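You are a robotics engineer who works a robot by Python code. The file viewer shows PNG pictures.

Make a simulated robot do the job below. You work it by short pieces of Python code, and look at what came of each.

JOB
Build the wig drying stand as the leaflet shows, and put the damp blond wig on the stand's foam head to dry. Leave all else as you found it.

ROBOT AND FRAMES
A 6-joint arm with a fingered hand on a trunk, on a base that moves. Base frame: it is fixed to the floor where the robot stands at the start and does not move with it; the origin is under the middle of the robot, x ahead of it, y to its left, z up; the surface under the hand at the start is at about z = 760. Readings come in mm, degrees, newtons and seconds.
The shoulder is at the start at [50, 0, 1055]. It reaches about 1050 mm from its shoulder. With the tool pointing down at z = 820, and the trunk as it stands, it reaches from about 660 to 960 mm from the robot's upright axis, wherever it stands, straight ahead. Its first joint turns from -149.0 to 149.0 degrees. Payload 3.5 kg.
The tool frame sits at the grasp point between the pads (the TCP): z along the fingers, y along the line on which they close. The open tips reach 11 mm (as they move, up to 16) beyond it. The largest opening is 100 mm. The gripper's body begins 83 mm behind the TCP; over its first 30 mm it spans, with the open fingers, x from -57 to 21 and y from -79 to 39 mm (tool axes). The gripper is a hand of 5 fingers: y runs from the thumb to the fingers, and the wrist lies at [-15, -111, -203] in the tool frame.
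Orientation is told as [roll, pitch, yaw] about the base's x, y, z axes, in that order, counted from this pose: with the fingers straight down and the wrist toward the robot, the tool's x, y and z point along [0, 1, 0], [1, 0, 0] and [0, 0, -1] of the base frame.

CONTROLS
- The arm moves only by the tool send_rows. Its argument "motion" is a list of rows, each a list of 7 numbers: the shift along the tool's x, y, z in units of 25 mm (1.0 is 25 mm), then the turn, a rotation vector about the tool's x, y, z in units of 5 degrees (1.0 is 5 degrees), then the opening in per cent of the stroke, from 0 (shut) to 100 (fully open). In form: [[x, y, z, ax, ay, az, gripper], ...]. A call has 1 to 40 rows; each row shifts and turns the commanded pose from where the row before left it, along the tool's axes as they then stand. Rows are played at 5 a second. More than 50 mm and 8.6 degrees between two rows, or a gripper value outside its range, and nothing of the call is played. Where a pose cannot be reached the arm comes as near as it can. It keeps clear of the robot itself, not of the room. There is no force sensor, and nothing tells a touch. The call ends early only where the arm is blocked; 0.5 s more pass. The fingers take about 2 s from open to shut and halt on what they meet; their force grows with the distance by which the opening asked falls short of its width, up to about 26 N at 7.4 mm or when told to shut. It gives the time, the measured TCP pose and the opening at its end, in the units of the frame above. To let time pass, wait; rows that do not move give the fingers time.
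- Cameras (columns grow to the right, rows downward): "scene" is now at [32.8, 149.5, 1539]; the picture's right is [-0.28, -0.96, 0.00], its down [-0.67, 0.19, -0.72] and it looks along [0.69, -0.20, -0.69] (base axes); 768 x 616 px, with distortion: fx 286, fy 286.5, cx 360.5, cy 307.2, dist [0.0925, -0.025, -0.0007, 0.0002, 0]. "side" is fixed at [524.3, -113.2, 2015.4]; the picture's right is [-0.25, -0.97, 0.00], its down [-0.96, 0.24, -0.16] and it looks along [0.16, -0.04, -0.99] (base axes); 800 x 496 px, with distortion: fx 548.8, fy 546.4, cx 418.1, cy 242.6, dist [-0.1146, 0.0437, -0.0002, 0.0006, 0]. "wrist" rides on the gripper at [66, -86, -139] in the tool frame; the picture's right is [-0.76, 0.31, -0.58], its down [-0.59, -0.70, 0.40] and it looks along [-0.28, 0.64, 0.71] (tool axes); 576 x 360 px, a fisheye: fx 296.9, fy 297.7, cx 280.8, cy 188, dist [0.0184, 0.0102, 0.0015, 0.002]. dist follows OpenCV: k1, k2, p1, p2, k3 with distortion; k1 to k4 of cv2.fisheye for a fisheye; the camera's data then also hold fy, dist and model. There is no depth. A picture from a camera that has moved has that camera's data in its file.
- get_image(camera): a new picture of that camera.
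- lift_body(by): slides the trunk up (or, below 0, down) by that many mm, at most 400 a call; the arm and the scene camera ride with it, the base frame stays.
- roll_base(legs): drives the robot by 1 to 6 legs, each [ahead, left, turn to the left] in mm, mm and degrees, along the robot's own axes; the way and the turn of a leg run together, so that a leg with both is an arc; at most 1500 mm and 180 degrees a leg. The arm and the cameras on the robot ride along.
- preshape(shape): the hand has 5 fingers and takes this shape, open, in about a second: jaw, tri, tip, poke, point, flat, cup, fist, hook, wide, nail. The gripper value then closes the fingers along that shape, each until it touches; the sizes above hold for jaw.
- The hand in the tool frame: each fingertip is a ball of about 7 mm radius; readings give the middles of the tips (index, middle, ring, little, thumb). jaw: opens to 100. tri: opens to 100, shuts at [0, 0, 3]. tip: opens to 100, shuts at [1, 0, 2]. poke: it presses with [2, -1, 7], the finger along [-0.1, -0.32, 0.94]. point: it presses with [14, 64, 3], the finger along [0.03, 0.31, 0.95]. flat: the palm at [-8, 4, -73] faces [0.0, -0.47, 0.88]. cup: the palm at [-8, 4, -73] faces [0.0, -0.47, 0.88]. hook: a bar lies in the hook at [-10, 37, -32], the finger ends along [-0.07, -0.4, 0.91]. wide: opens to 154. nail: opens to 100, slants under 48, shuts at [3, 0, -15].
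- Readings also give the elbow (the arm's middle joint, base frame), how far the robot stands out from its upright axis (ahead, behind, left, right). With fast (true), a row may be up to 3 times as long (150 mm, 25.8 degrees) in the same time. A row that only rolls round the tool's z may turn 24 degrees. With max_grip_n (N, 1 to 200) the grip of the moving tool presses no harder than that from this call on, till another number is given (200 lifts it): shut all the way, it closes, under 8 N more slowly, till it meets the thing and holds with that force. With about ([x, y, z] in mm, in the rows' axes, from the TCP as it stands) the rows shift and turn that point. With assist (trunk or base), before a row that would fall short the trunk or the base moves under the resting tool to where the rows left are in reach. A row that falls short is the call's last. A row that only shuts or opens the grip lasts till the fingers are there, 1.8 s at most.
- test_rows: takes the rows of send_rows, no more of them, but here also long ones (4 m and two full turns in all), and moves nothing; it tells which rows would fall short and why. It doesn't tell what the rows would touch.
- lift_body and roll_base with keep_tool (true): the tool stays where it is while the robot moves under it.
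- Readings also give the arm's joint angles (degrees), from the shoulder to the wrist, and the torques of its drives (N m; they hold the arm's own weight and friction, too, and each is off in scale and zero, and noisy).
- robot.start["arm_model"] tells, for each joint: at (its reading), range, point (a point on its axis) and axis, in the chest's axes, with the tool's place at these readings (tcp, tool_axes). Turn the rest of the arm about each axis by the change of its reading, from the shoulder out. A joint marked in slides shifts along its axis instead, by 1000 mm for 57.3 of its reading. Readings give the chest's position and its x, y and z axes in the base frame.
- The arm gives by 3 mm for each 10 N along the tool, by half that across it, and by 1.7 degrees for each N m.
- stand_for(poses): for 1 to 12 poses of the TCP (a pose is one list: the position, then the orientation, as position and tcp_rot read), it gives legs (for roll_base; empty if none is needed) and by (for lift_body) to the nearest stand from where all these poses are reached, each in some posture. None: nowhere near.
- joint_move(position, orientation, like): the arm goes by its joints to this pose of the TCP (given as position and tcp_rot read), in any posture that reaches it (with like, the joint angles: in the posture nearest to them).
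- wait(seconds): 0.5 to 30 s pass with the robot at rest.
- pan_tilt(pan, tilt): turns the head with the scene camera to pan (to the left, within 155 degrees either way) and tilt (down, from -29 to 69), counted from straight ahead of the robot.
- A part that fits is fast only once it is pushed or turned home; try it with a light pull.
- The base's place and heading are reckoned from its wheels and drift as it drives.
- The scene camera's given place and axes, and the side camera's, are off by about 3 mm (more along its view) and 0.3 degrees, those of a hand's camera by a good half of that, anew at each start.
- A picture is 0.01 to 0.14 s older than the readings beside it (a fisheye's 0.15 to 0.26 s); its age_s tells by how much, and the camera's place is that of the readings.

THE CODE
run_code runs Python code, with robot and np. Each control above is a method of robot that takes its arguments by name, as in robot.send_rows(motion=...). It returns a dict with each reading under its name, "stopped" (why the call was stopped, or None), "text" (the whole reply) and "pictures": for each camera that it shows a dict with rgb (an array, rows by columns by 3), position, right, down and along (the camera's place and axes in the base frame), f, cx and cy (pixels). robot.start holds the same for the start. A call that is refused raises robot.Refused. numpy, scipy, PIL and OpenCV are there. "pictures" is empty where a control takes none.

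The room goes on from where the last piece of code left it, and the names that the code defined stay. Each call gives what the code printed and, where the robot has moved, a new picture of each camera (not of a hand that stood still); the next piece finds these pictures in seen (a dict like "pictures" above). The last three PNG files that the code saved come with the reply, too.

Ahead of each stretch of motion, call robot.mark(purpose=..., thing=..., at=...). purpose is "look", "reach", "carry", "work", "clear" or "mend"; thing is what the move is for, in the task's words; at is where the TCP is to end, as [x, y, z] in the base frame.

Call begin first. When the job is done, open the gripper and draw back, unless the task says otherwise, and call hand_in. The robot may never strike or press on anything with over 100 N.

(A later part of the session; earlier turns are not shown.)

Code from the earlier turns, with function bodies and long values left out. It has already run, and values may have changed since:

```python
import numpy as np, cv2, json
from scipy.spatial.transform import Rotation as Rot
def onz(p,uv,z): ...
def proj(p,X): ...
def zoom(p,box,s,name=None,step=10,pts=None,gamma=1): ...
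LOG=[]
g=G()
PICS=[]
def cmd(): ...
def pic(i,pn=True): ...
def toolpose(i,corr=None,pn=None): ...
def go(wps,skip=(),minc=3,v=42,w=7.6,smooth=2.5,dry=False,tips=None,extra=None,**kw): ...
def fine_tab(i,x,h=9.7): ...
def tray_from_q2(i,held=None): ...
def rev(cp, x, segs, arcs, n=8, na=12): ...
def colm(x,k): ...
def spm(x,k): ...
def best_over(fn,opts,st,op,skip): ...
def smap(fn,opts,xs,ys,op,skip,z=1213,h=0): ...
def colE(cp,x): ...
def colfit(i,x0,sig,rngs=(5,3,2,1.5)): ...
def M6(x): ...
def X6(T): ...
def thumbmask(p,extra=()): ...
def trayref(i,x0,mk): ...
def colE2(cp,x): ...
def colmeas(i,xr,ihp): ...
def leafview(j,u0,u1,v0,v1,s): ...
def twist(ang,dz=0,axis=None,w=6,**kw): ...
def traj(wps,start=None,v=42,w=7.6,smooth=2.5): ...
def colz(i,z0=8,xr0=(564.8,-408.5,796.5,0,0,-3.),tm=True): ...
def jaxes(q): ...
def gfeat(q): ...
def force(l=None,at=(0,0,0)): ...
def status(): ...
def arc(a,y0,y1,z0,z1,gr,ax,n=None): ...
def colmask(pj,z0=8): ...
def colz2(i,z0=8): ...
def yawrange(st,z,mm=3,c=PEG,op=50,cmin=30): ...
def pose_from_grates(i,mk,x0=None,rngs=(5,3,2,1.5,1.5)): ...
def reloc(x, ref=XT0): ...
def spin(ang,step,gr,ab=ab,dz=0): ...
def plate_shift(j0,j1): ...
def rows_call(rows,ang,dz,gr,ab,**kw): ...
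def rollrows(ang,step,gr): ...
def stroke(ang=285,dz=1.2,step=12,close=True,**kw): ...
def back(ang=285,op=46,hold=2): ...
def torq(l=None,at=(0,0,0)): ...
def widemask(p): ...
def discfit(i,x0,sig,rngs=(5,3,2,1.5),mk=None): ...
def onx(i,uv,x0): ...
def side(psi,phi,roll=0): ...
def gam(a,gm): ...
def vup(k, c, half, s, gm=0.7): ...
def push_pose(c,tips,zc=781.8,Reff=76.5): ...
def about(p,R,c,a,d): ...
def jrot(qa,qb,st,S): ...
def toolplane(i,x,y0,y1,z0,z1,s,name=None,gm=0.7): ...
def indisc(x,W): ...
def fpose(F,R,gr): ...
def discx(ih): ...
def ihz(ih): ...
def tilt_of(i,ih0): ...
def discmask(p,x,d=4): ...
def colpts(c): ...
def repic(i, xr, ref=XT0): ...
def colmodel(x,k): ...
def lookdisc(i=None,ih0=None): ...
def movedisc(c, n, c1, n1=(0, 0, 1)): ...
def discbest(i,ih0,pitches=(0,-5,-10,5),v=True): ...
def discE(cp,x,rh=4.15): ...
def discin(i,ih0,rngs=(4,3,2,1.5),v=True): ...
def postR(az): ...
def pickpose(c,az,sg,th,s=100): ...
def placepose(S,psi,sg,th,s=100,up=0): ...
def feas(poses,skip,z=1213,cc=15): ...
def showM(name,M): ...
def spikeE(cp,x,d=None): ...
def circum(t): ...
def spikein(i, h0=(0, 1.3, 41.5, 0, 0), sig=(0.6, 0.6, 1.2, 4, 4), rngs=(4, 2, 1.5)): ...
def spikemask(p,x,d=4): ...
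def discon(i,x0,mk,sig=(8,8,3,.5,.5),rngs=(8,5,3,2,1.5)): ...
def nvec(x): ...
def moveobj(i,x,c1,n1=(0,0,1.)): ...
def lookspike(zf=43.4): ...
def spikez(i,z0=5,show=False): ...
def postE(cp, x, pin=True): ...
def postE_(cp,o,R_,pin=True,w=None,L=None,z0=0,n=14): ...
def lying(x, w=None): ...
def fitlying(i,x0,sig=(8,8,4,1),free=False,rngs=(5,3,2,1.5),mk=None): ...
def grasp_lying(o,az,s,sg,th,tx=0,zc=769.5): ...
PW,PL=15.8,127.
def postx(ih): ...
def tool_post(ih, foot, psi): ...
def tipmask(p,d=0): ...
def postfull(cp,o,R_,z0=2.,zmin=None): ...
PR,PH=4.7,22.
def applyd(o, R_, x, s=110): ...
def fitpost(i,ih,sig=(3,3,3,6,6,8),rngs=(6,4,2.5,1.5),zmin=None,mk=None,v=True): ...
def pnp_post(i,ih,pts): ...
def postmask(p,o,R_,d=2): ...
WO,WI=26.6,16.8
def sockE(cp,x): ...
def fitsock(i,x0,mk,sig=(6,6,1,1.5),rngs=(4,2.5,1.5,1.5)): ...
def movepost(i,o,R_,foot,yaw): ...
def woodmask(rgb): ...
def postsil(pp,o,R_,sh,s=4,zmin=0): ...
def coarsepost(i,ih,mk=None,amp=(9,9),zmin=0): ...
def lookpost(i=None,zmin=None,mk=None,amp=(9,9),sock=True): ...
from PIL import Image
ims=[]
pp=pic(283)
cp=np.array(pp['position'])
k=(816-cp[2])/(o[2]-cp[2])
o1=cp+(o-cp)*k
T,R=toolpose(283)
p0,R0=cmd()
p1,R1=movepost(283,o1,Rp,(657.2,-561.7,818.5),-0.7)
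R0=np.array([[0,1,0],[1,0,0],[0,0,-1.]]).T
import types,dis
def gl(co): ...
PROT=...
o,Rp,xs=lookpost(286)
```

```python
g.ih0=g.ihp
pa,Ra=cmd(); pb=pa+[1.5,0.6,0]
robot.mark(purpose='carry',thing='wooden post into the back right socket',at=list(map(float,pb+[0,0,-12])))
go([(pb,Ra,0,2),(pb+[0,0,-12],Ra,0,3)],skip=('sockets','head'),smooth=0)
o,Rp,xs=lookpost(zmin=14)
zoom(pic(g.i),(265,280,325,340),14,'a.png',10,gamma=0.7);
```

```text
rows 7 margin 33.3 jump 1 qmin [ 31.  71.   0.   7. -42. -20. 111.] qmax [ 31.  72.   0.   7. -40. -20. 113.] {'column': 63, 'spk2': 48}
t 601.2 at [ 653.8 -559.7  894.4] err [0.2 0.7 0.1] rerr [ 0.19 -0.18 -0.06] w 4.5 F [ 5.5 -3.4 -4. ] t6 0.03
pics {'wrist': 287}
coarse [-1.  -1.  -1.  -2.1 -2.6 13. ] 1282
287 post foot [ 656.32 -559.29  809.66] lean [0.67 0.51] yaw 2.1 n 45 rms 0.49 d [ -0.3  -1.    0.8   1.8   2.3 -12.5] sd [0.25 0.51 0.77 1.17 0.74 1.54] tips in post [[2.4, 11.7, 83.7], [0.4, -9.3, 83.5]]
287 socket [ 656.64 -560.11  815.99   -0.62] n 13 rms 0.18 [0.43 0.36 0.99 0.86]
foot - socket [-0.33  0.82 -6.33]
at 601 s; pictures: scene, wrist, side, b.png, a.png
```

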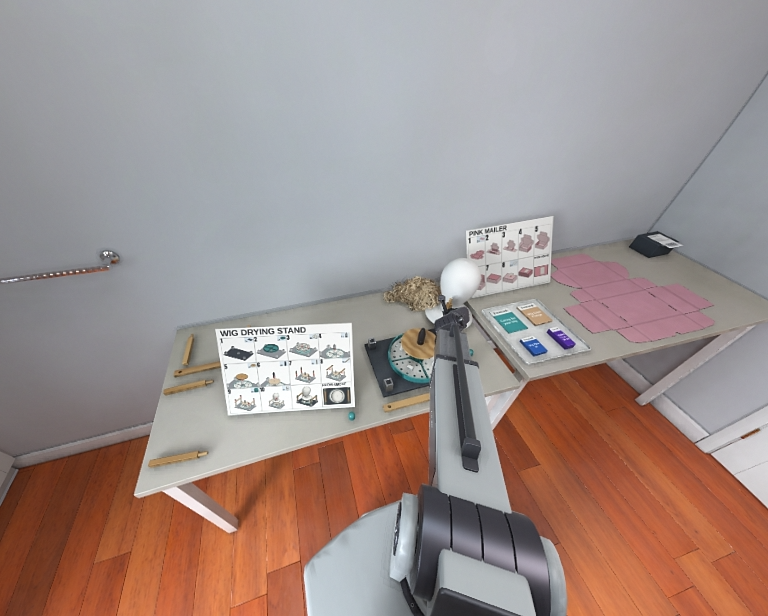

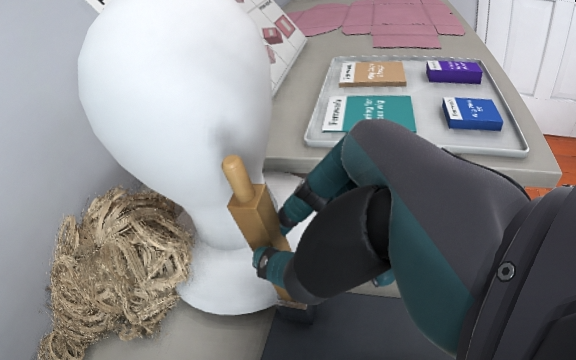

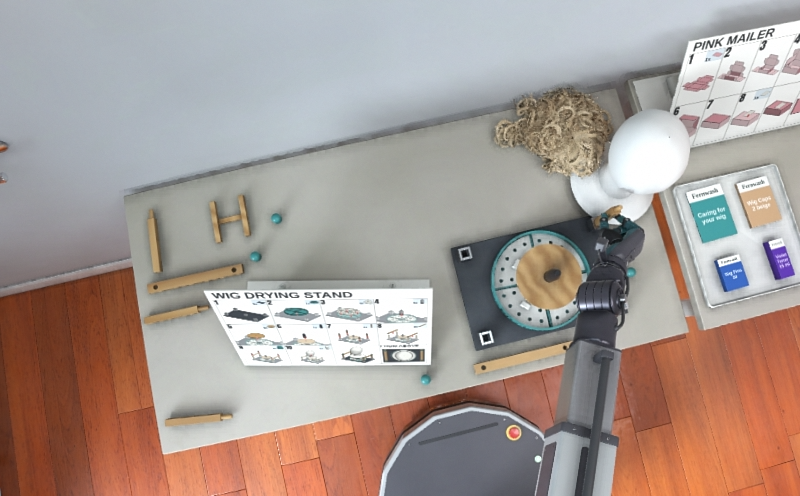

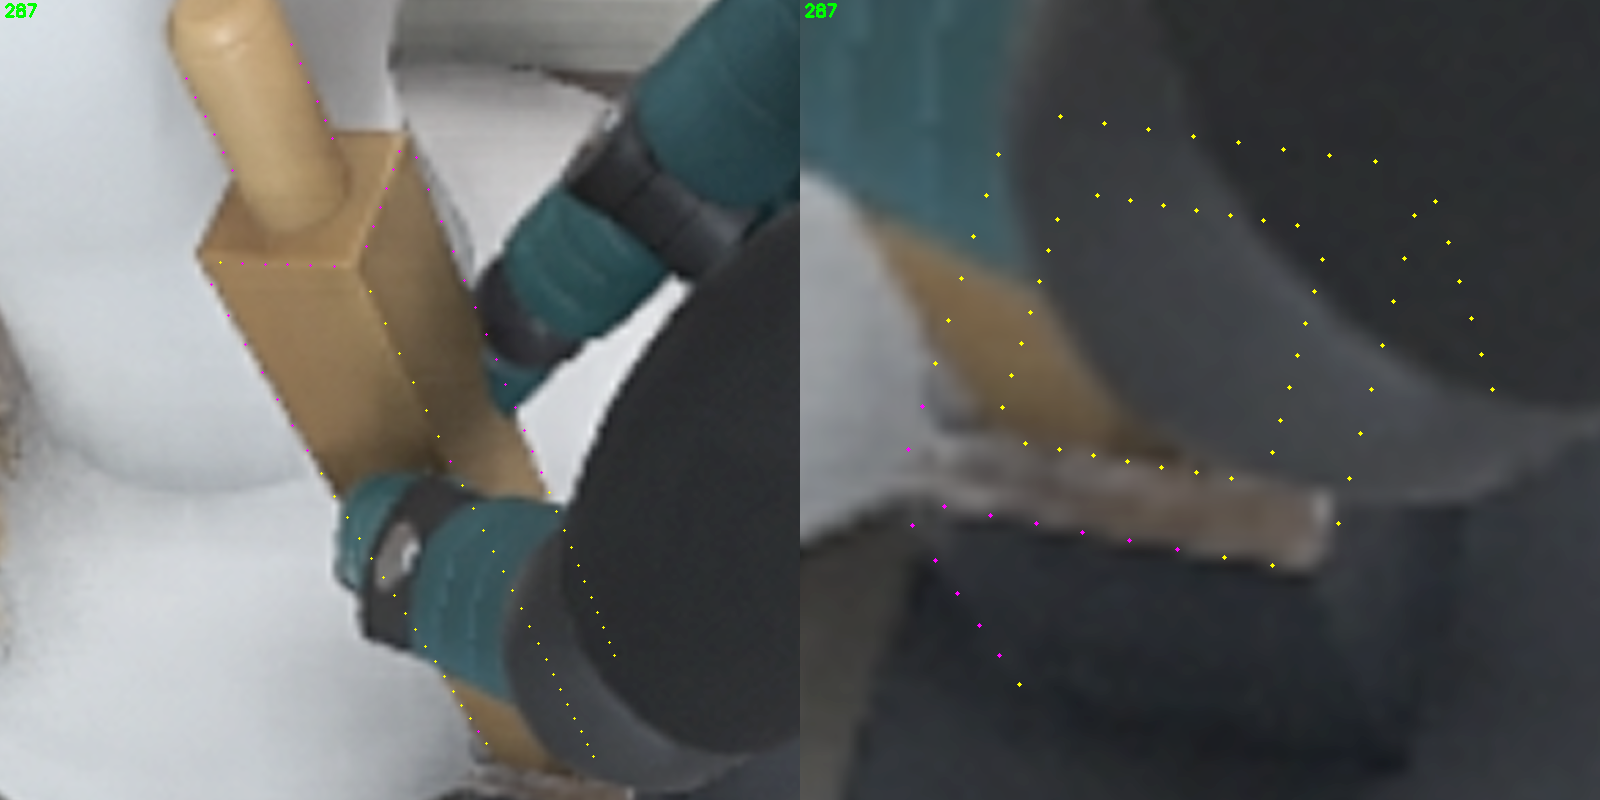

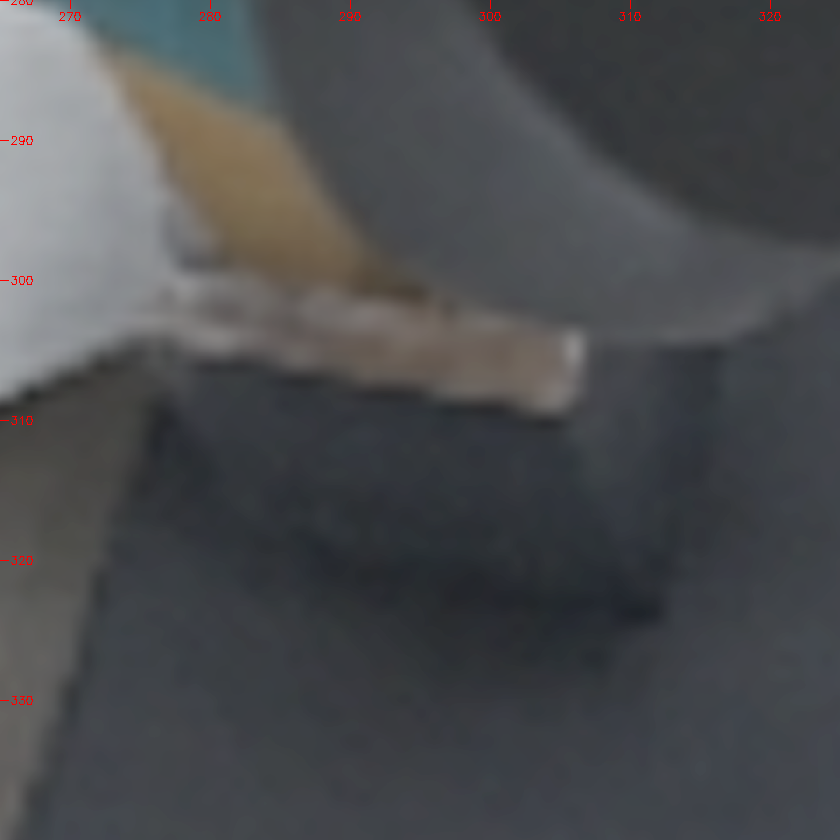

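```python
pa,Ra=cmd()
robot.mark(purpose='carry',thing='wooden post into the back right socket',at=list(map(float,pa+[0,0,-36])))
go([(pa+[0.2,0,-36],Ra,0,5)],skip=('sockets',),smooth=0,minc=-5)
o,Rp,xs=lookpost(zmin=50,sock=False,amp=(3,3))
```

```text
rows 10 margin 30.1 jump 1 qmin [ 31.  68.   0.   7. -49. -19. 114.] qmax [ 31.  71.   0.   8. -43. -17. 120.] {'head': 53, 'tray': 64, 'column': 31, 'spk2': 33}
t 603.7 at [ 654.8 -557.8  860.6] err [1.1 2.6 2.3] rerr [ 0.08 -0.38 -0.07] w 8.8 F [ 2.1 -2.   2.3] t6 -0.13
pics {'wrist': 288}
coarse [-1.  1.  1. -3. -3.  0.] 1341
288 post foot [ 658.46 -561.81  778.53] lean [0.05 1.25] yaw -0.4 n 66 rms 0.39 d [ 0.1 -0.6  1.4  3.3  3.1 -2. ] sd [0.25 0.33 0.69 1.06 0.74 0.44] tips in post [[0.9, 9.9, 80.4], [1.1, -10.2, 82.2]]
foot - socket [  2.4   -0.79 -37.47]
at 604 s; pictures: scene, wrist, side, b.png
```

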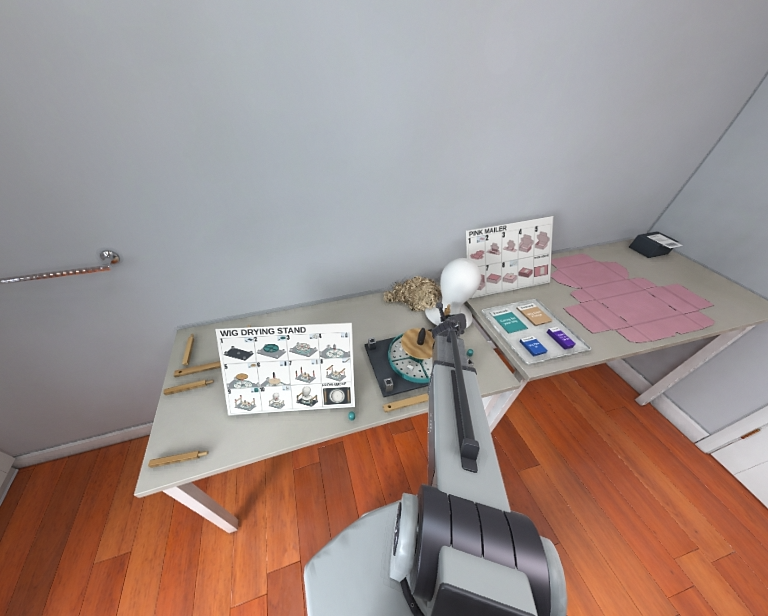

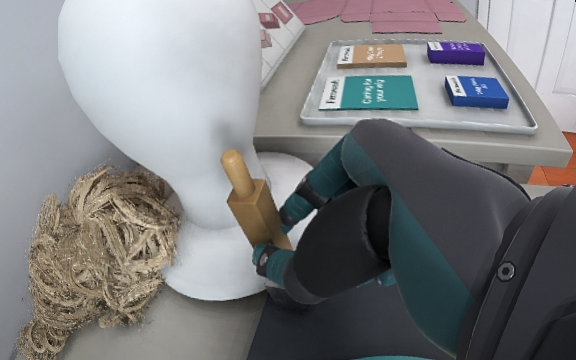

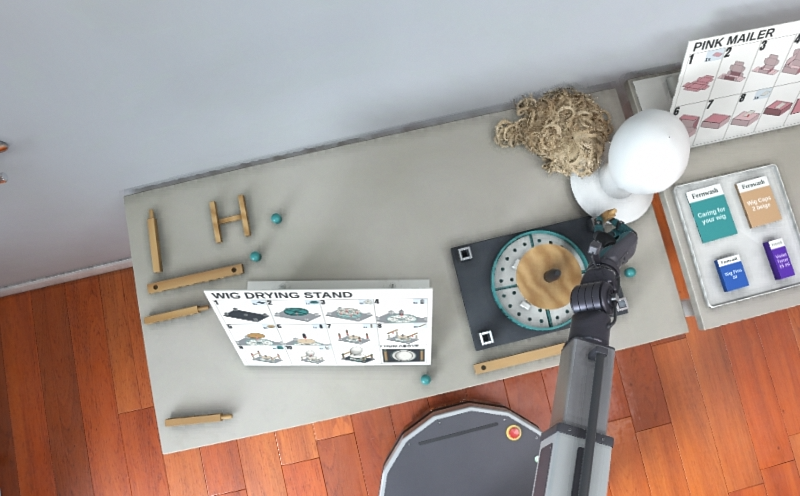

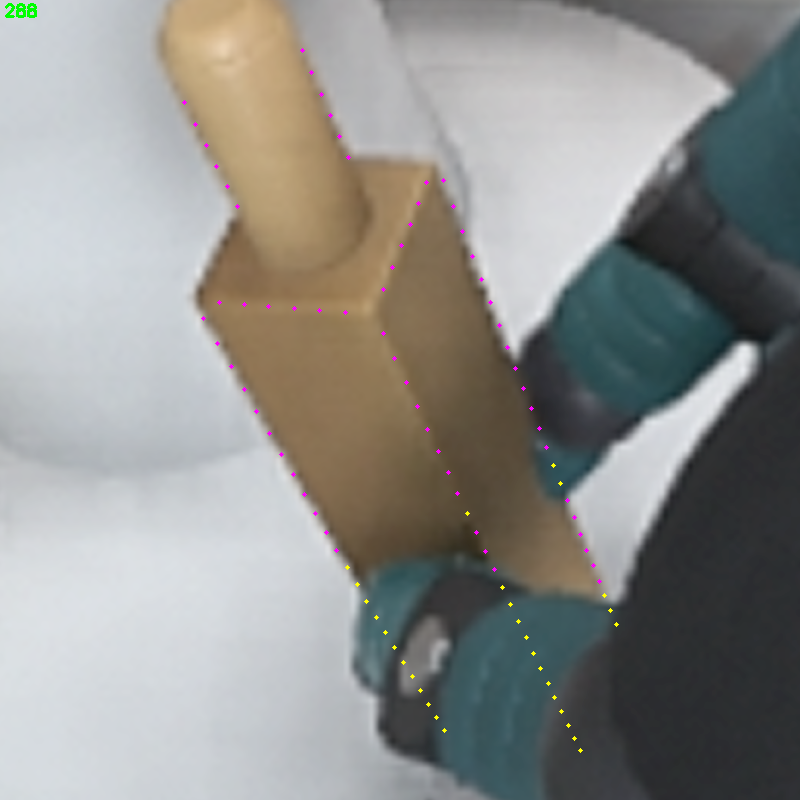

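```python
g.ih0=g.ihp
pa,Ra=cmd()
robot.mark(purpose='work',thing='wooden post: press home in the socket',at=list(map(float,pa+[0,0,-7])))
go([(pa,Ra,0,5),(pa+[0.3,-0.5,-8],Ra,0,2)],skip=('sockets',),smooth=0,minc=-5,max_grip_n=24)
print(g.last['joint torques'],g.last['fingertips'])
o,Rp,xs=lookpost(zmin=50,sock=False,amp=(1.5,1.5))
```

```text
rows 7 margin 29.5 jump 0 qmin [ 31.  67.   0.   8. -50. -17. 120.] qmax [ 31.  68.   0.   8. -49. -17. 122.] {'head': 45, 'tray': 57, 'column': 24, 'spk2': 32}
t 605.2 at [ 653.2 -559.6  857.5] err [-0.9  1.3  7.2] rerr [-0.02 -0.37  0.03] w 3.4 F [-1.2 -0.1 20.1] t6 -0.47
[-1.63, 1.06, 2.26, -1.86, 0.2, -1.74, -0.64] [[1.9, 10.0, 1.7], [-7.9, -15.3, -48.7], [-23.7, -18.7, -54.8], [-31.8, -16.7, -61.6], [3.8, -7.7, 2.2]]
pics {'wrist': 289}
coarse [-1.   0.  -1.  -2.2 -1.5  5. ] 1335
289 post foot [ 658.85 -562.21  776.84] lean [-0.72  1.03] yaw -0.2 n 70 rms 0.43 d [ 1.2 -2.2  2.3  1.9  2.3 -4.9] sd [0.23 0.35 0.68 0.94 0.62 0.41] tips in post [[2.5, 8.9, 80.6], [0.2, -8.6, 82.6]]
foot - socket [  2.79  -1.19 -39.16]
at 605 s; pictures: scene, wrist, side, b.png
```

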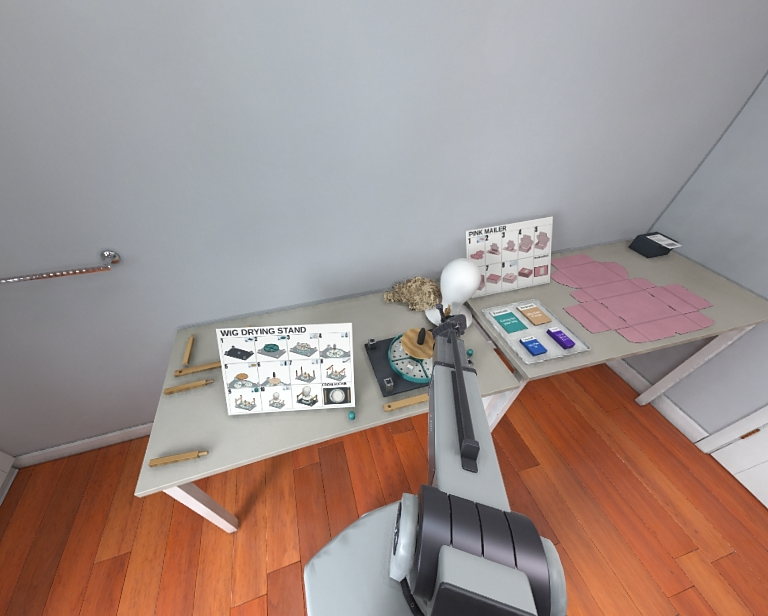

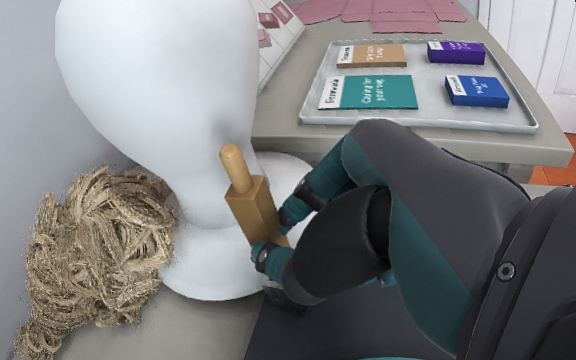

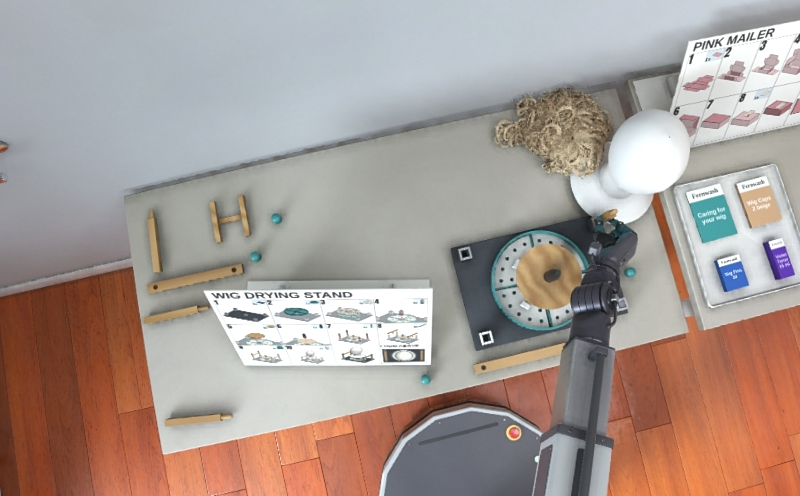

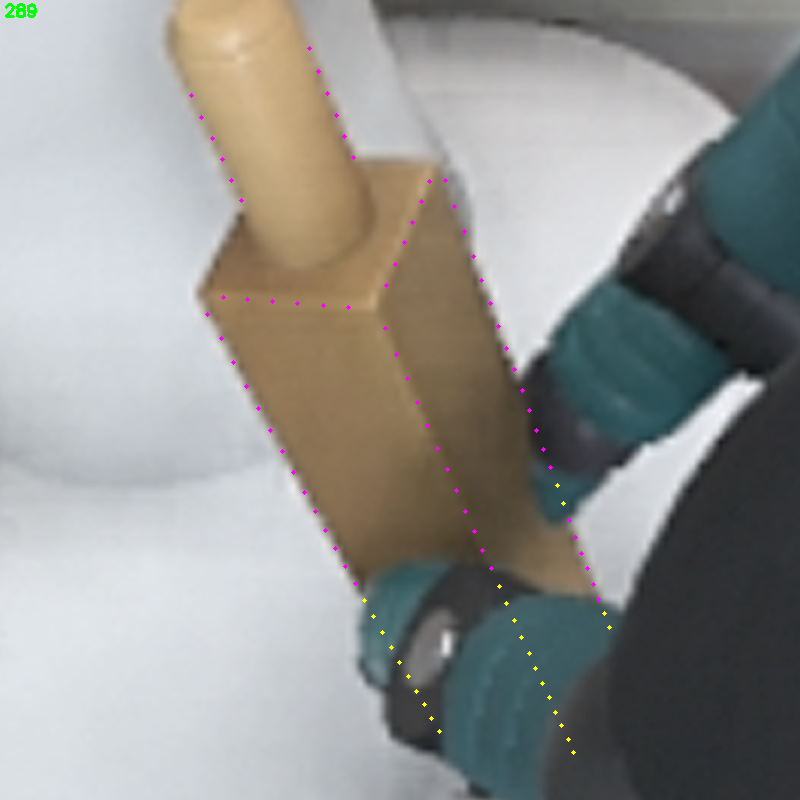

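```python
g.ih0=g.ihp
pa,Ra=cmd()
robot.mark(purpose='work',thing='wooden post: light pull to check the fit',at=list(map(float,pa+[0,0,10.5])))
go([(pa+[0,0,10.5],Ra,0,3)],skip=('sockets',),smooth=0,minc=-5)
print(g.last['joint torques'],g.last['fingertips'])
o,Rp,xs=lookpost(zmin=50,sock=False,amp=(1.5,1.5))
```

```text
rows 6 margin 29.8 jump 1 qmin [ 31.  68.   0.   8. -49. -18. 119.] qmax [ 31.  68.   0.   8. -48. -17. 121.] {'head': 48, 'tray': 60, 'column': 26, 'spk2': 33}
t 606.8 at [ 655.  -560.1  860.9] err [0.9 0.8 0.1] rerr [ 0.19 -0.08 -0.26] w 4.1 F [-0.1 -1.3 -2.5] t6 0.06
[-1.33, 18.39, 2.33, -9.55, -0.08, 1.1, -0.11] [[1.5, 10.1, 2.3], [-8.6, -16.7, -50.8], [-23.5, -19.1, -55.3], [-31.9, -16.7, -63.0], [0.9, -8.9, 2.3]]
pics {'wrist': 290}
coarse [ 0.  -1.  -2.   0.1  0.  10. ] 1359
290 post foot [ 658.54 -562.43  779.2 ] lean [-0.11  1.96] yaw 0.4 n 69 rms 0.44 d [ 0.9 -1.4  1.   1.  -0.4 -9.1] sd [0.17 0.33 0.69 0.99 0.59 0.47] tips in post [[1.2, 10.6, 80.7], [0.6, -8.3, 81.5]]
foot - socket [  2.48  -1.41 -36.8 ]
at 607 s; pictures: scene, wrist, side, b.png
```

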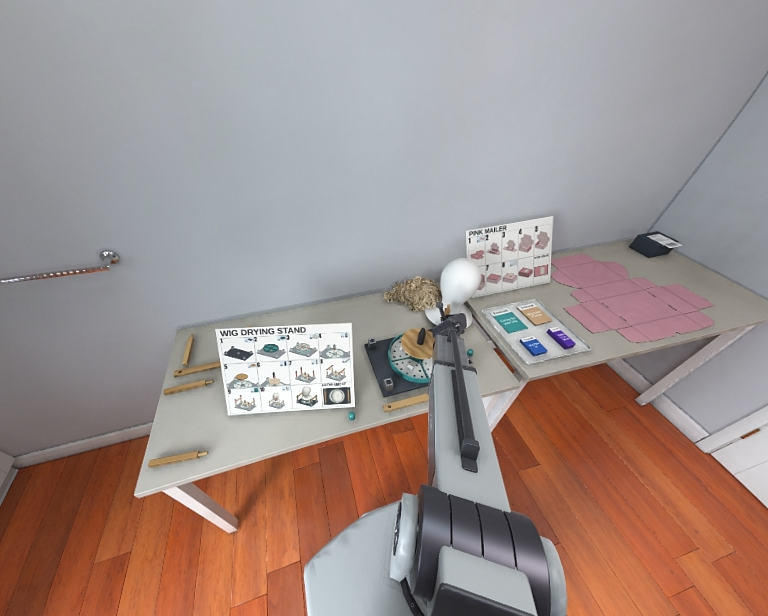

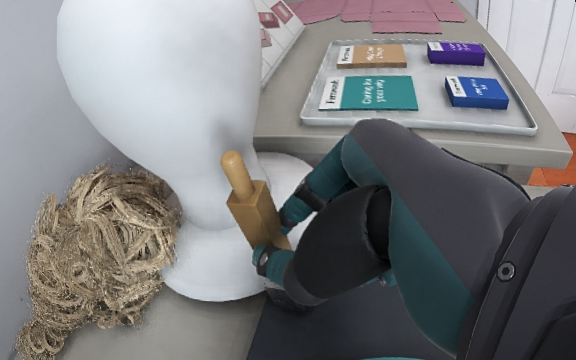

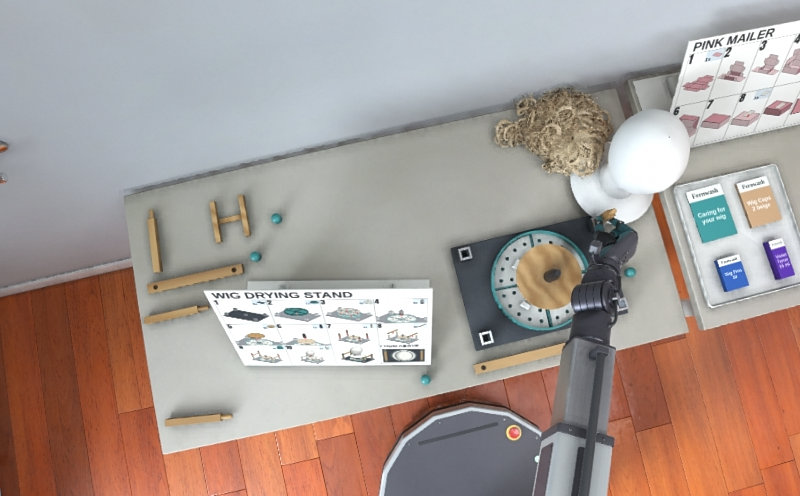

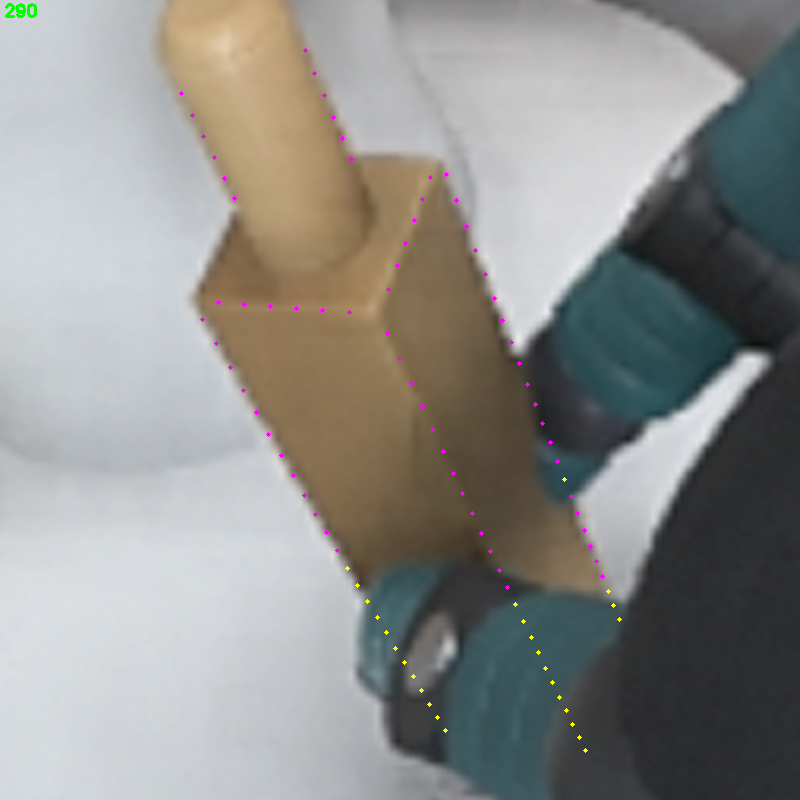

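```python
g.ih0=g.ihp
pa,Ra=cmd()
go([(pa+[0,0,4],Ra,0,2)],skip=('sockets',),smooth=0,minc=-5)
print(g.last['joint torques'],g.last['fingertips'])
o,Rp,xs=lookpost(zmin=50,sock=False,amp=(1.5,1.5))
```

```text
rows 4 margin 30.6 jump 0 qmin [ 31.  69.   0.   8. -48. -18. 118.] qmax [ 31.  69.   0.   8. -47. -18. 119.] {'head': 57, 'tray': 69, 'column': 35, 'spk2': 35}
t 608.2 at [ 654.1 -560.5  864.8] err [ 0.1  0.4 -0. ] rerr [ 0.09 -0.08 -0.16] w 4.2 F [ 1.  -2.3 -1.6] t6 0.06
[-1.83, 17.11, 2.32, -10.79, -0.05, 0.87, -0.11] [[2.0, 10.8, 2.9], [-8.6, -16.7, -50.8], [-23.5, -19.1, -55.3], [-31.9, -16.7, -63.0], [0.7, -9.6, 2.8]]
pics {'wrist': 291}
coarse [ 0.  -1.  -1.  -1.4  1.5 14. ] 1364
291 post foot [ 659.35 -563.26  783.17] lean [-1.61  2.51] yaw 3.8 n 59 rms 0.54 d [  0.4  -0.5   1.    2.   -0.1 -10.8] sd [0.16 0.39 0.81 1.24 0.59 0.83] tips in post [[0.7, 11.7, 80.5], [-0.6, -8.7, 81.2]]
foot - socket [  3.29  -2.24 -32.83]
at 608 s; pictures: scene, wrist, side, b.png
```

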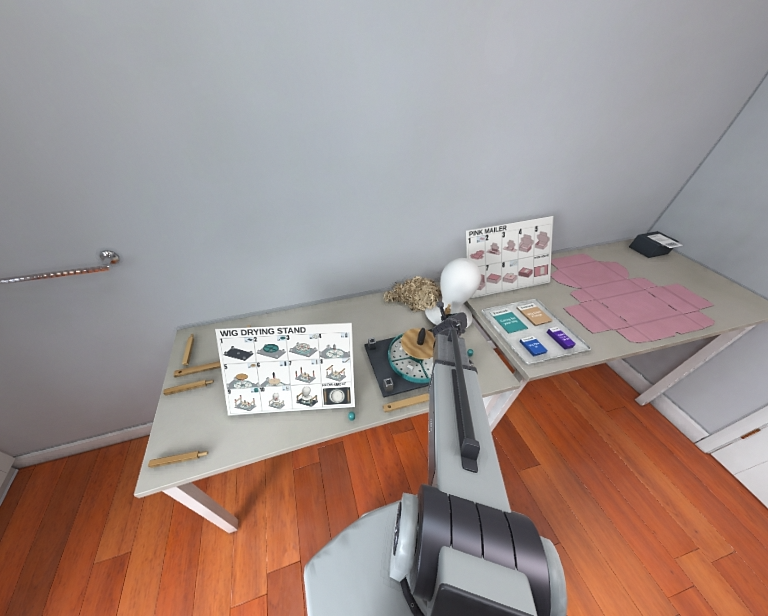

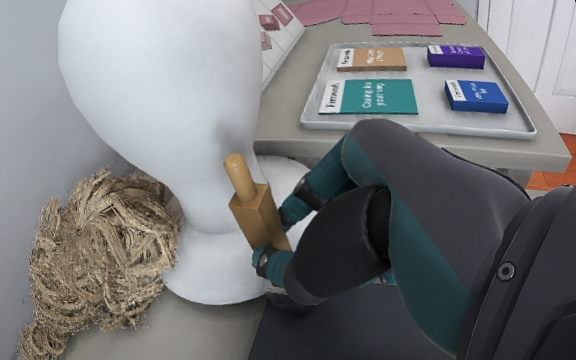

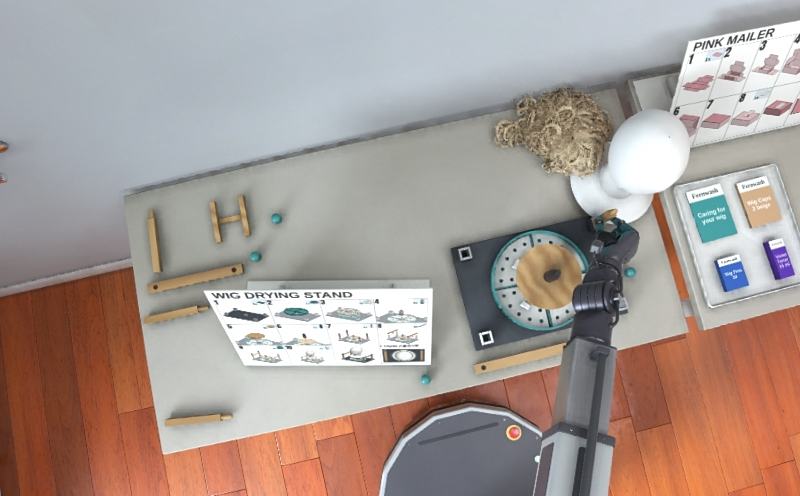

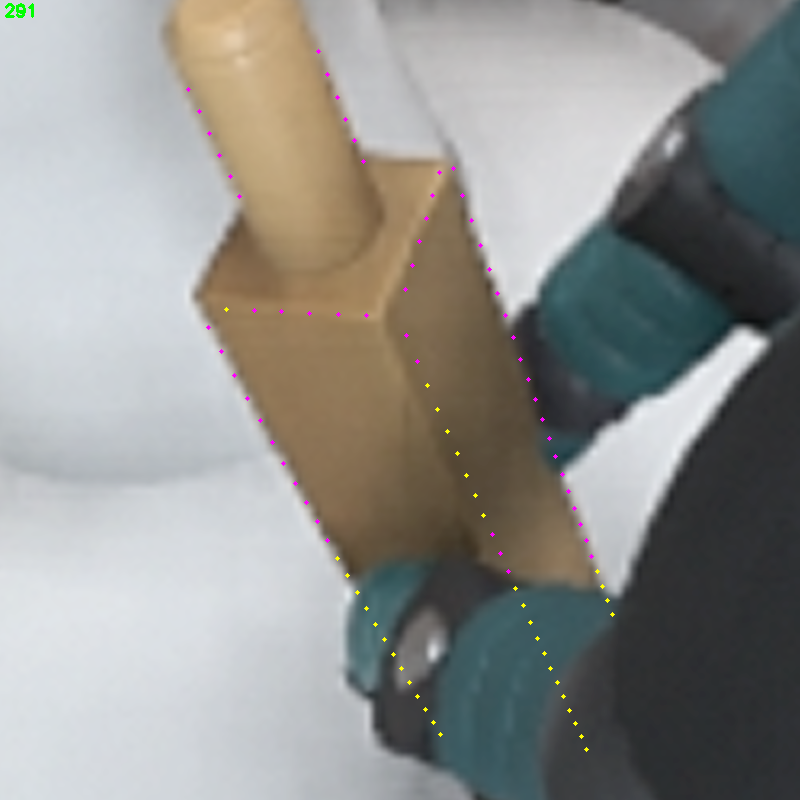

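```python
print(len(LOG)); print(LOG[-1].keys())
for n,l in enumerate(LOG):
    try:
        F,t=force(l)
        if abs(F[2])>6.5: print(n,l['time_s'],np.round(l['position'],0),'w',l['gripper_width'],'F',F)
    except Exception as e: pass
import os; print(sorted(os.listdir('.'))[:80])
```

```text
227
dict_keys(['stopped', 'text', 'time_s', 'position', 'tcp_rot', 'gripper_width', 'shape', 'fingertips', 'joint angles', 'joint torques', 'elbow', "joints allow a turn about the tool's z of", 'trunk travel left (down, up)', 'robot x, y, heading', 'stands out', 'chest position', 'chest axes', 'head pan, tilt'])
36 84.7 [ 841. -333.  781.] w 51.9 F [0.5 0.6 8.5]
37 86.0 [ 841. -333.  781.] w 39.3 F [-3.1  0.1  9.8]
42 94.5 [ 562. -417.  799.] w 25.6 F [ 1.7 -1.8  9.5]
45 97.7 [ 561. -416.  797.] w 27.0 F [-0.3 -1.8 18. ]
82 190.7 [ 611. -366.  798.] w 29.5 F [-2.1 -0.2 10. ]
91 218.9 [ 517. -453.  798.] w 31.1 F [-0.7  0.5  9. ]
99 245.4 [ 568. -408.  853.] w 17.7 F [ 3.9  1.6 19. ]
100 246.7 [ 568. -408.  852.] w 19.7 F [ 0.6  0.7 16.9]
101 248.0 [ 569. -408.  852.] w 20.6 F [ 1.2 -0.5 32.7]
102 249.3 [ 570. -409.  853.] w 19.4 F [ 1.5 -0.  -6.6]
106 258.7 [ 569. -409.  851.] w 20.2 F [ 3.  -2.1 10.4]
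133 351.9 [ 565. -404.  841.] w 17.3 F [-1.6 -3.3 -8. ]
176 473.2 [ 567. -402.  925.] w 18.1 F [ 0.5  0.4 11.2]
177 474.8 [ 567. -404.  923.] w 17.0 F [0.4 0.9 9.8]
182 484.4 [ 566. -403.  915.] w 14.2 F [ 1.3 -1.2  6.8]
203 556.7 [ 567. -406.  908.] w 12.4 F [-0.9 -8.3 -9.1]
224 605.2 [ 660. -554.  858.] w 3.4 F [-1.2 -0.1 20.1]
['.link', '.mark', '.new', '.shown', 'a.png', 'b.png', 'c.png', 'now.json', 'pics', 'printed.txt', 'scene.png', 'side.png', 'wrist.png']
at 608 s; pictures: none, as the robot has not moved
```

```python
for n in list(range(40,50))+list(range(78,110)):
    l=LOG[n]; F,t=force(l); print(n,l['time_s'],np.round(l['position'],1),'w',l['gripper_width'],'F',F)
print([(i,PICS[i].get('cam'),PICS[i].get('t')) for i in list(PICS)[:30]], PICS[5].keys())
```

```text
40 92.6 [ 561.4 -414.7  813.9] w 25.8 F [ 0.7 -1.  -3.6]
41 94.0 [ 562.2 -416.6  799. ] w 25.8 F [ 1.8 -2.1  4.4]
42 94.5 [ 562.  -416.6  798.8] w 25.6 F [ 1.7 -1.8  9.5]
43 95.6 [ 561.  -415.9  799.9] w 25.6 F [ 1.9 -2.1 -5.7]
44 96.3 [ 560.2 -416.1  806.1] w 25.6 F [ 3.5 -2.8 -5.7]
45 97.7 [ 561.3 -416.   797.3] w 27.0 F [-0.3 -1.8 18. ]
46 98.8 [ 561.3 -416.1  804.5] w 26.8 F [-0.5  1.  -3.5]
47 99.6 [ 559.5 -416.2  798.1] w 26.8 F [ 0.5  0.3 -0.3]
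48 102.1 [ 560.5 -416.8  796.9] w 45.5 F [-0.1  0.  -0.3]
49 104.1 [ 576.6 -427.7  898.9] w 45.4 F [-0.9 -0.1  1.4]
78 178.2 [535.8 390.7 830.2] w 6.7 F [ 1.3  0.8 -2.3]
79 185.6 [ 611.7 -366.7  821. ] w 6.8 F [-0.2 -0.3 -0. ]
80 186.7 [ 609.8 -365.2  803.8] w 6.8 F [-0.1  0.3 -0.7]
81 187.9 [ 609.6 -366.   796.7] w 6.3 F [-0.5  0.7  4.6]
82 190.7 [ 610.8 -365.5  798.1] w 29.5 F [-2.1 -0.2 10. ]
83 192.9 [ 591.3 -364.7  903.8] w 24.8 F [ 0.  -0.4  0.7]
84 197.7 [ 759.1  300.1 1048.4] w 24.8 F [-0.7 -0.   1.2]
85 202.2 [895.9 433.7 814.8] w 24.8 F [-0.1 -0.1 -0.2]
86 204.0 [894.1 429.7 779.7] w 24.8 F [-0.6 -0.   0.5]
87 206.3 [894.3 429.4 779.9] w 10.4 F [ 0.1 -0.1 -0.2]
88 213.8 [ 520.4 -451.6  828.9] w 10.2 F [ 0.2 -0.1 -1. ]
89 215.1 [ 518.4 -451.5  807. ] w 7.9 F [ 0.   0.1 -0.6]
90 216.3 [ 516.9 -454.   796.6] w 7.9 F [-1.2  0.3  5.9]
91 218.9 [ 517.1 -453.1  798.5] w 31.1 F [-0.7  0.5  9. ]
92 222.5 [ 751.  -321.   898.7] w 80.2 F [ 0.2 -0.3  0.3]
93 234.8 [ 932.8 -174.8  849.9] w 48.6 F [ 0.7  0.1 -0.4]
94 236.7 [ 929.5 -178.1  808.2] w 44.2 F [-0.7 -0.4  1.2]
95 238.2 [ 929.4 -177.7  807.7] w 23.1 F [-0.1  0.1 -0.4]
96 242.0 [ 568.  -408.7  874.5] w 17.2 F [ 0.2  0.6 -1.3]
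97 243.2 [ 570.  -409.2  862.3] w 17.2 F [-0.   0.3 -1.5]
98 244.4 [ 569.4 -407.8  854. ] w 17.1 F [ 0.4 -0.1  3.6]
99 245.4 [ 568.1 -407.6  852.7] w 17.7 F [ 3.9  1.6 19. ]
100 246.7 [ 568.5 -407.8  852.3] w 19.7 F [ 0.6  0.7 16.9]
101 248.0 [ 569.4 -407.5  851.7] w 20.6 F [ 1.2 -0.5 32.7]
102 249.3 [ 569.7 -409.   853. ] w 19.4 F [ 1.5 -0.  -6.6]
103 251.9 [ 567.4 -408.9  853.2] w 42.3 F [ 0.   0.1 -0.7]
104 254.2 [ 567.8 -406.1  853.5] w 42.3 F [ 0.  -0.4  0.4]
105 255.9 [ 568.6 -406.   854.2] w 21.5 F [-0.8  2.7 -1.5]
106 258.7 [ 569.2 -409.3  851.4] w 20.2 F [ 3.  -2.1 10.4]
107 261.7 [ 566.4 -407.9  895.3] w 65.0 F [ 0.3 -0.3 -0.1]
108 269.9 [ 568.1 -404.1  851.8] w 39.3 F [-0.1  0.  -0.4]
109 270.6 [ 567.5 -405.2  850.3] w 33.1 F [-0.9  1.1 -1.4]
Traceback (most recent call last):
  File "code269", line 3, in <module>
    print([(i,PICS[i].get('cam'),PICS[i].get('t')) for i in list(PICS)[:30]], PICS[5].keys())
              ~~~~^^^
TypeError: list indices must be integers or slices, not dict
at 608 s; pictures: none, as the robot has not moved
```

```python
C=np.array([[594,-157,1027],[687,248,1029],[449,-122,765],[542,283,765.]])
res=[]
for i in range(len(PICS)):
    try:
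        p_=pic(i); u=proj(p_,C); H,W_=p_['rgb'].shape[:2]
        d=(C-np.array(p_['position']))@np.array(p_['along'])
        cu=proj(p_,C.mean(0)[None]).ravel()
        if (d>0).all() and 0<cu[0]<W_ and 0<cu[1]<H:
            nrm=np.cross(C[1]-C[0],C[2]-C[0]); front=np.dot(np.array(p_['position'])-C[0],nrm)
            res.append((cv2.contourArea(u[[0,1,3,2]].astype(np.float32)),i,W_,np.sign(front)))
    except Exception as e: pass
print(sorted(res,reverse=True)[:15]); print(os.listdir('pics')[:10])
```

```text
[(52550.17488451954, 225, 576, np.float64(-1.0)), (45503.58106480446, 226, 576, np.float64(-1.0)), (44861.49835912576, 100, 576, np.float64(-1.0)), (44064.093612659766, 105, 576, np.float64(-1.0)), (43926.721581308055, 106, 576, np.float64(-1.0)), (43281.927392113954, 227, 576, np.float64(-1.0)), (40904.15123172259, 108, 576, np.float64(-1.0)), (40763.6675688182, 109, 576, np.float64(-1.0)), (38499.60754215626, 129, 576, np.float64(-1.0)), (34980.484451204335, 3, 576, np.float64(1.0)), (24303.224549630075, 221, 576, np.float64(-1.0)), (18962.711386795854, 126, 768, np.float64(1.0)), (18941.431224359432, 120, 768, np.float64(1.0)), (18936.112937510246, 115, 768, np.float64(1.0)), (18917.02887555817, 102, 768, np.float64(1.0))]
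['115_wrist.png', '289_wrist.png', '001_scene.png', '643_side.png', '308_scene.json', '629_side.json', '799_wrist.json', '154_wrist.png', '807_side.png', '374_scene.json']
at 608 s; pictures: none, as the robot has not moved
```

```python
def leaf(i,W_=1500,H_=1000):
    p_=pic(i); a_,b_=np.meshgrid(np.linspace(-.03,1.03,W_),np.linspace(-.03,1.03,H_))
    X=C[1]+a_[...,None]*(C[0]-C[1])+b_[...,None]*(C[2]-C[0]); u=proj(p_,X.reshape(-1,3)).reshape(H_,W_,2).astype(np.float32)
    return cv2.remap(p_['rgb'],u[...,0],u[...,1],cv2.INTER_LANCZOS4)
Image.fromarray(leaf(3)).save('a.png'); Image.fromarray(leaf(126)).save('b.png')
print([(int(r[0]),r[1],r[2]) for r in sorted(res,reverse=True) if r[3]>0][:15])
```

```text
[(34980, 3, 576), (18962, 126, 768), (18941, 120, 768), (18936, 115, 768), (18917, 102, 768), (15965, 250, 768), (15535, 284, 800), (15535, 278, 800), (15535, 274, 800), (15535, 269, 800), (15535, 254, 800), (15535, 249, 800), (15535, 247, 800), (15535, 237, 800), (15535, 231, 800)]
at 608 s; pictures: a.png, b.png
```

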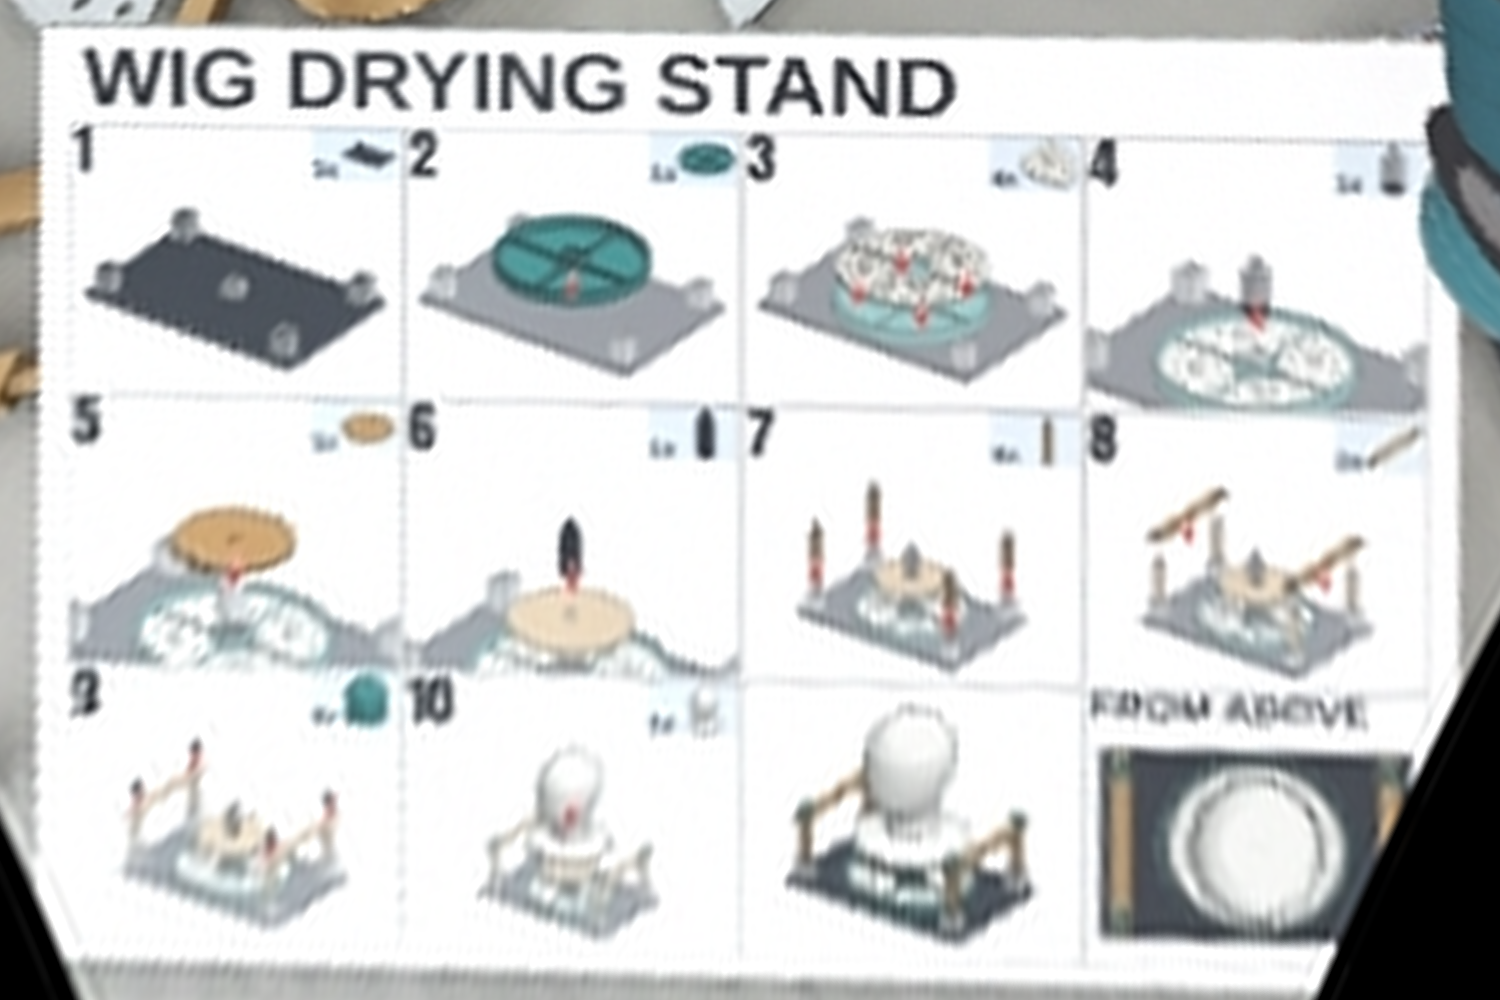

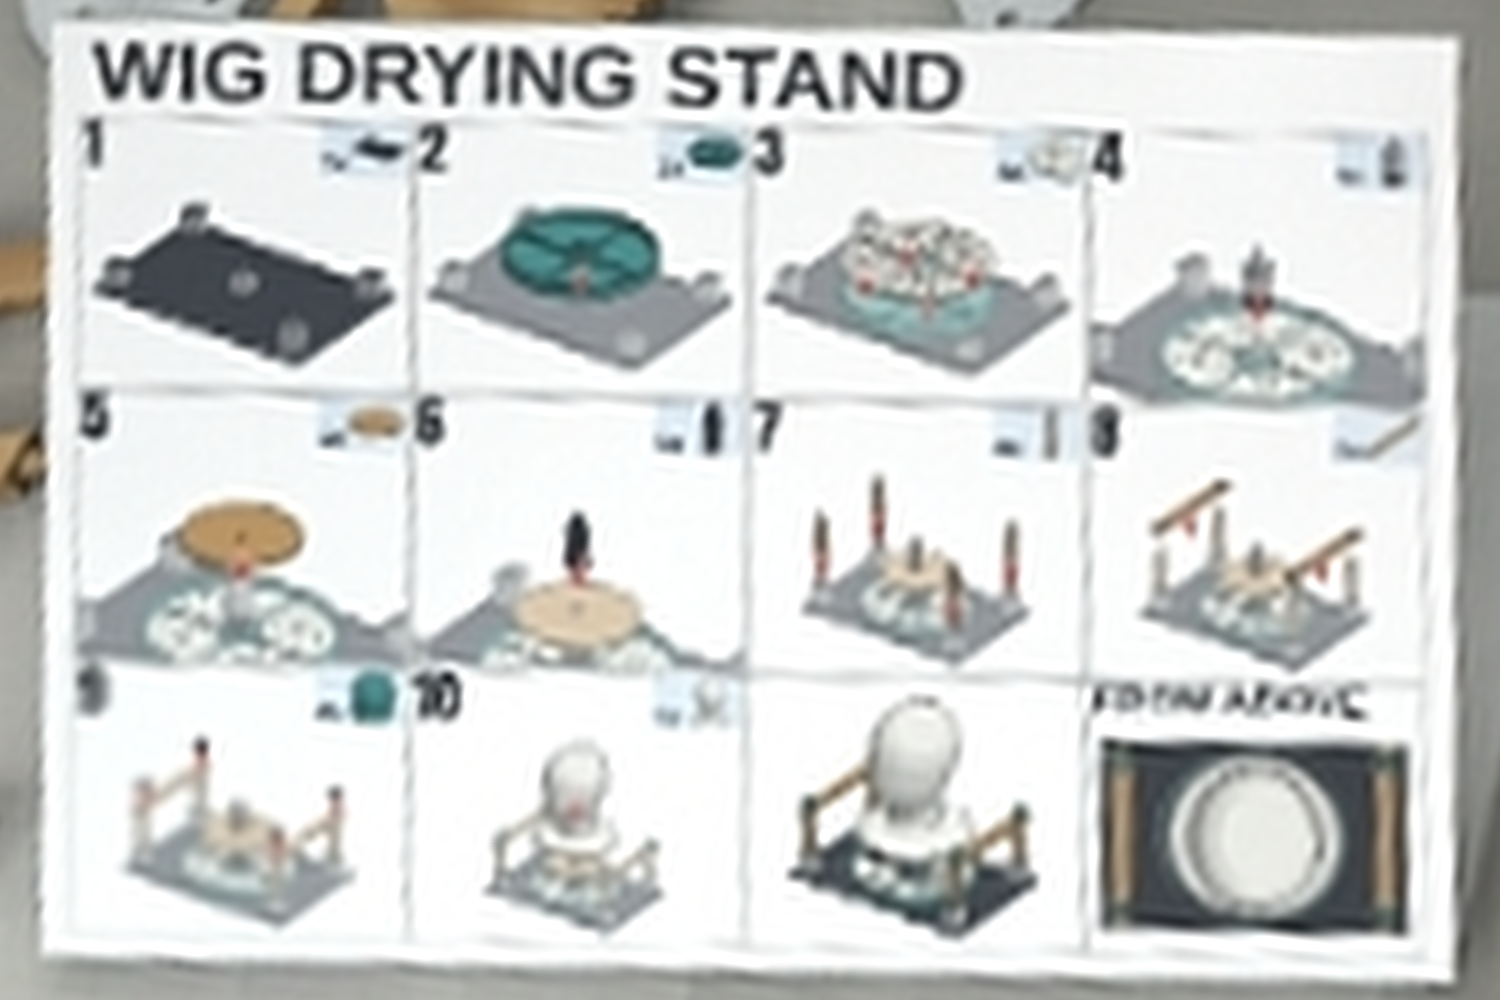

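```python
g.ih0=g.ihp
pa,Ra=cmd()
robot.mark(purpose='work',thing='wooden post: lift clear and press home again',at=list(map(float,pa+[0,0,-18])))
go([(pa+[0,0,37],Ra,0,8)],skip=('sockets',),smooth=0,minc=-5,max_grip_n=9)
g.xs=np.array([657.,-561.5,816,-.8])
o,Rp,xs=lookpost(amp=(4.5,4.5))
zoom(pic(g.i),(265,280,325,340),14,'a.png',10,gamma=0.7);
```

```text
rows 7 margin 31.4 jump 1 qmin [ 31.  69.   0.   7. -46. -20. 112.] qmax [ 31.  72.   0.   8. -41. -18. 117.] {'head': 55, 'column': 44, 'spk2': 38}
t 610.5 at [ 653.3 -559.4  901.7] err [-0.8  1.5 -0.1] rerr [ 0.09 -0.08 -0.16] w 14.6 F [-0.8  0.3 -0.8] t6 0.16
pics {'wrist': 292}
coarse [ 0.   0.  -1.  -1.5  1.5  0. ] 1268
292 post foot [ 656.6  -558.8   817.25] lean [-0.54 -0.81] yaw -1.5 n 56 rms 0.42 d [-0.7  2.2 -1.8 -1.8 -2.4 -5.3] sd [0.3  0.55 0.8  0.2  0.19 0.62] tips in post [[0.0, 12.0, 83.4], [-1.1, -8.7, 84.8]]
292 socket [ 657.19 -560.53  815.97   -0.33] n 16 rms 0.20 [0.41 0.34 0.99 0.76]
foot - socket [-0.59  1.72  1.27]
at 611 s; pictures: scene, wrist, side, b.png, a.png
```

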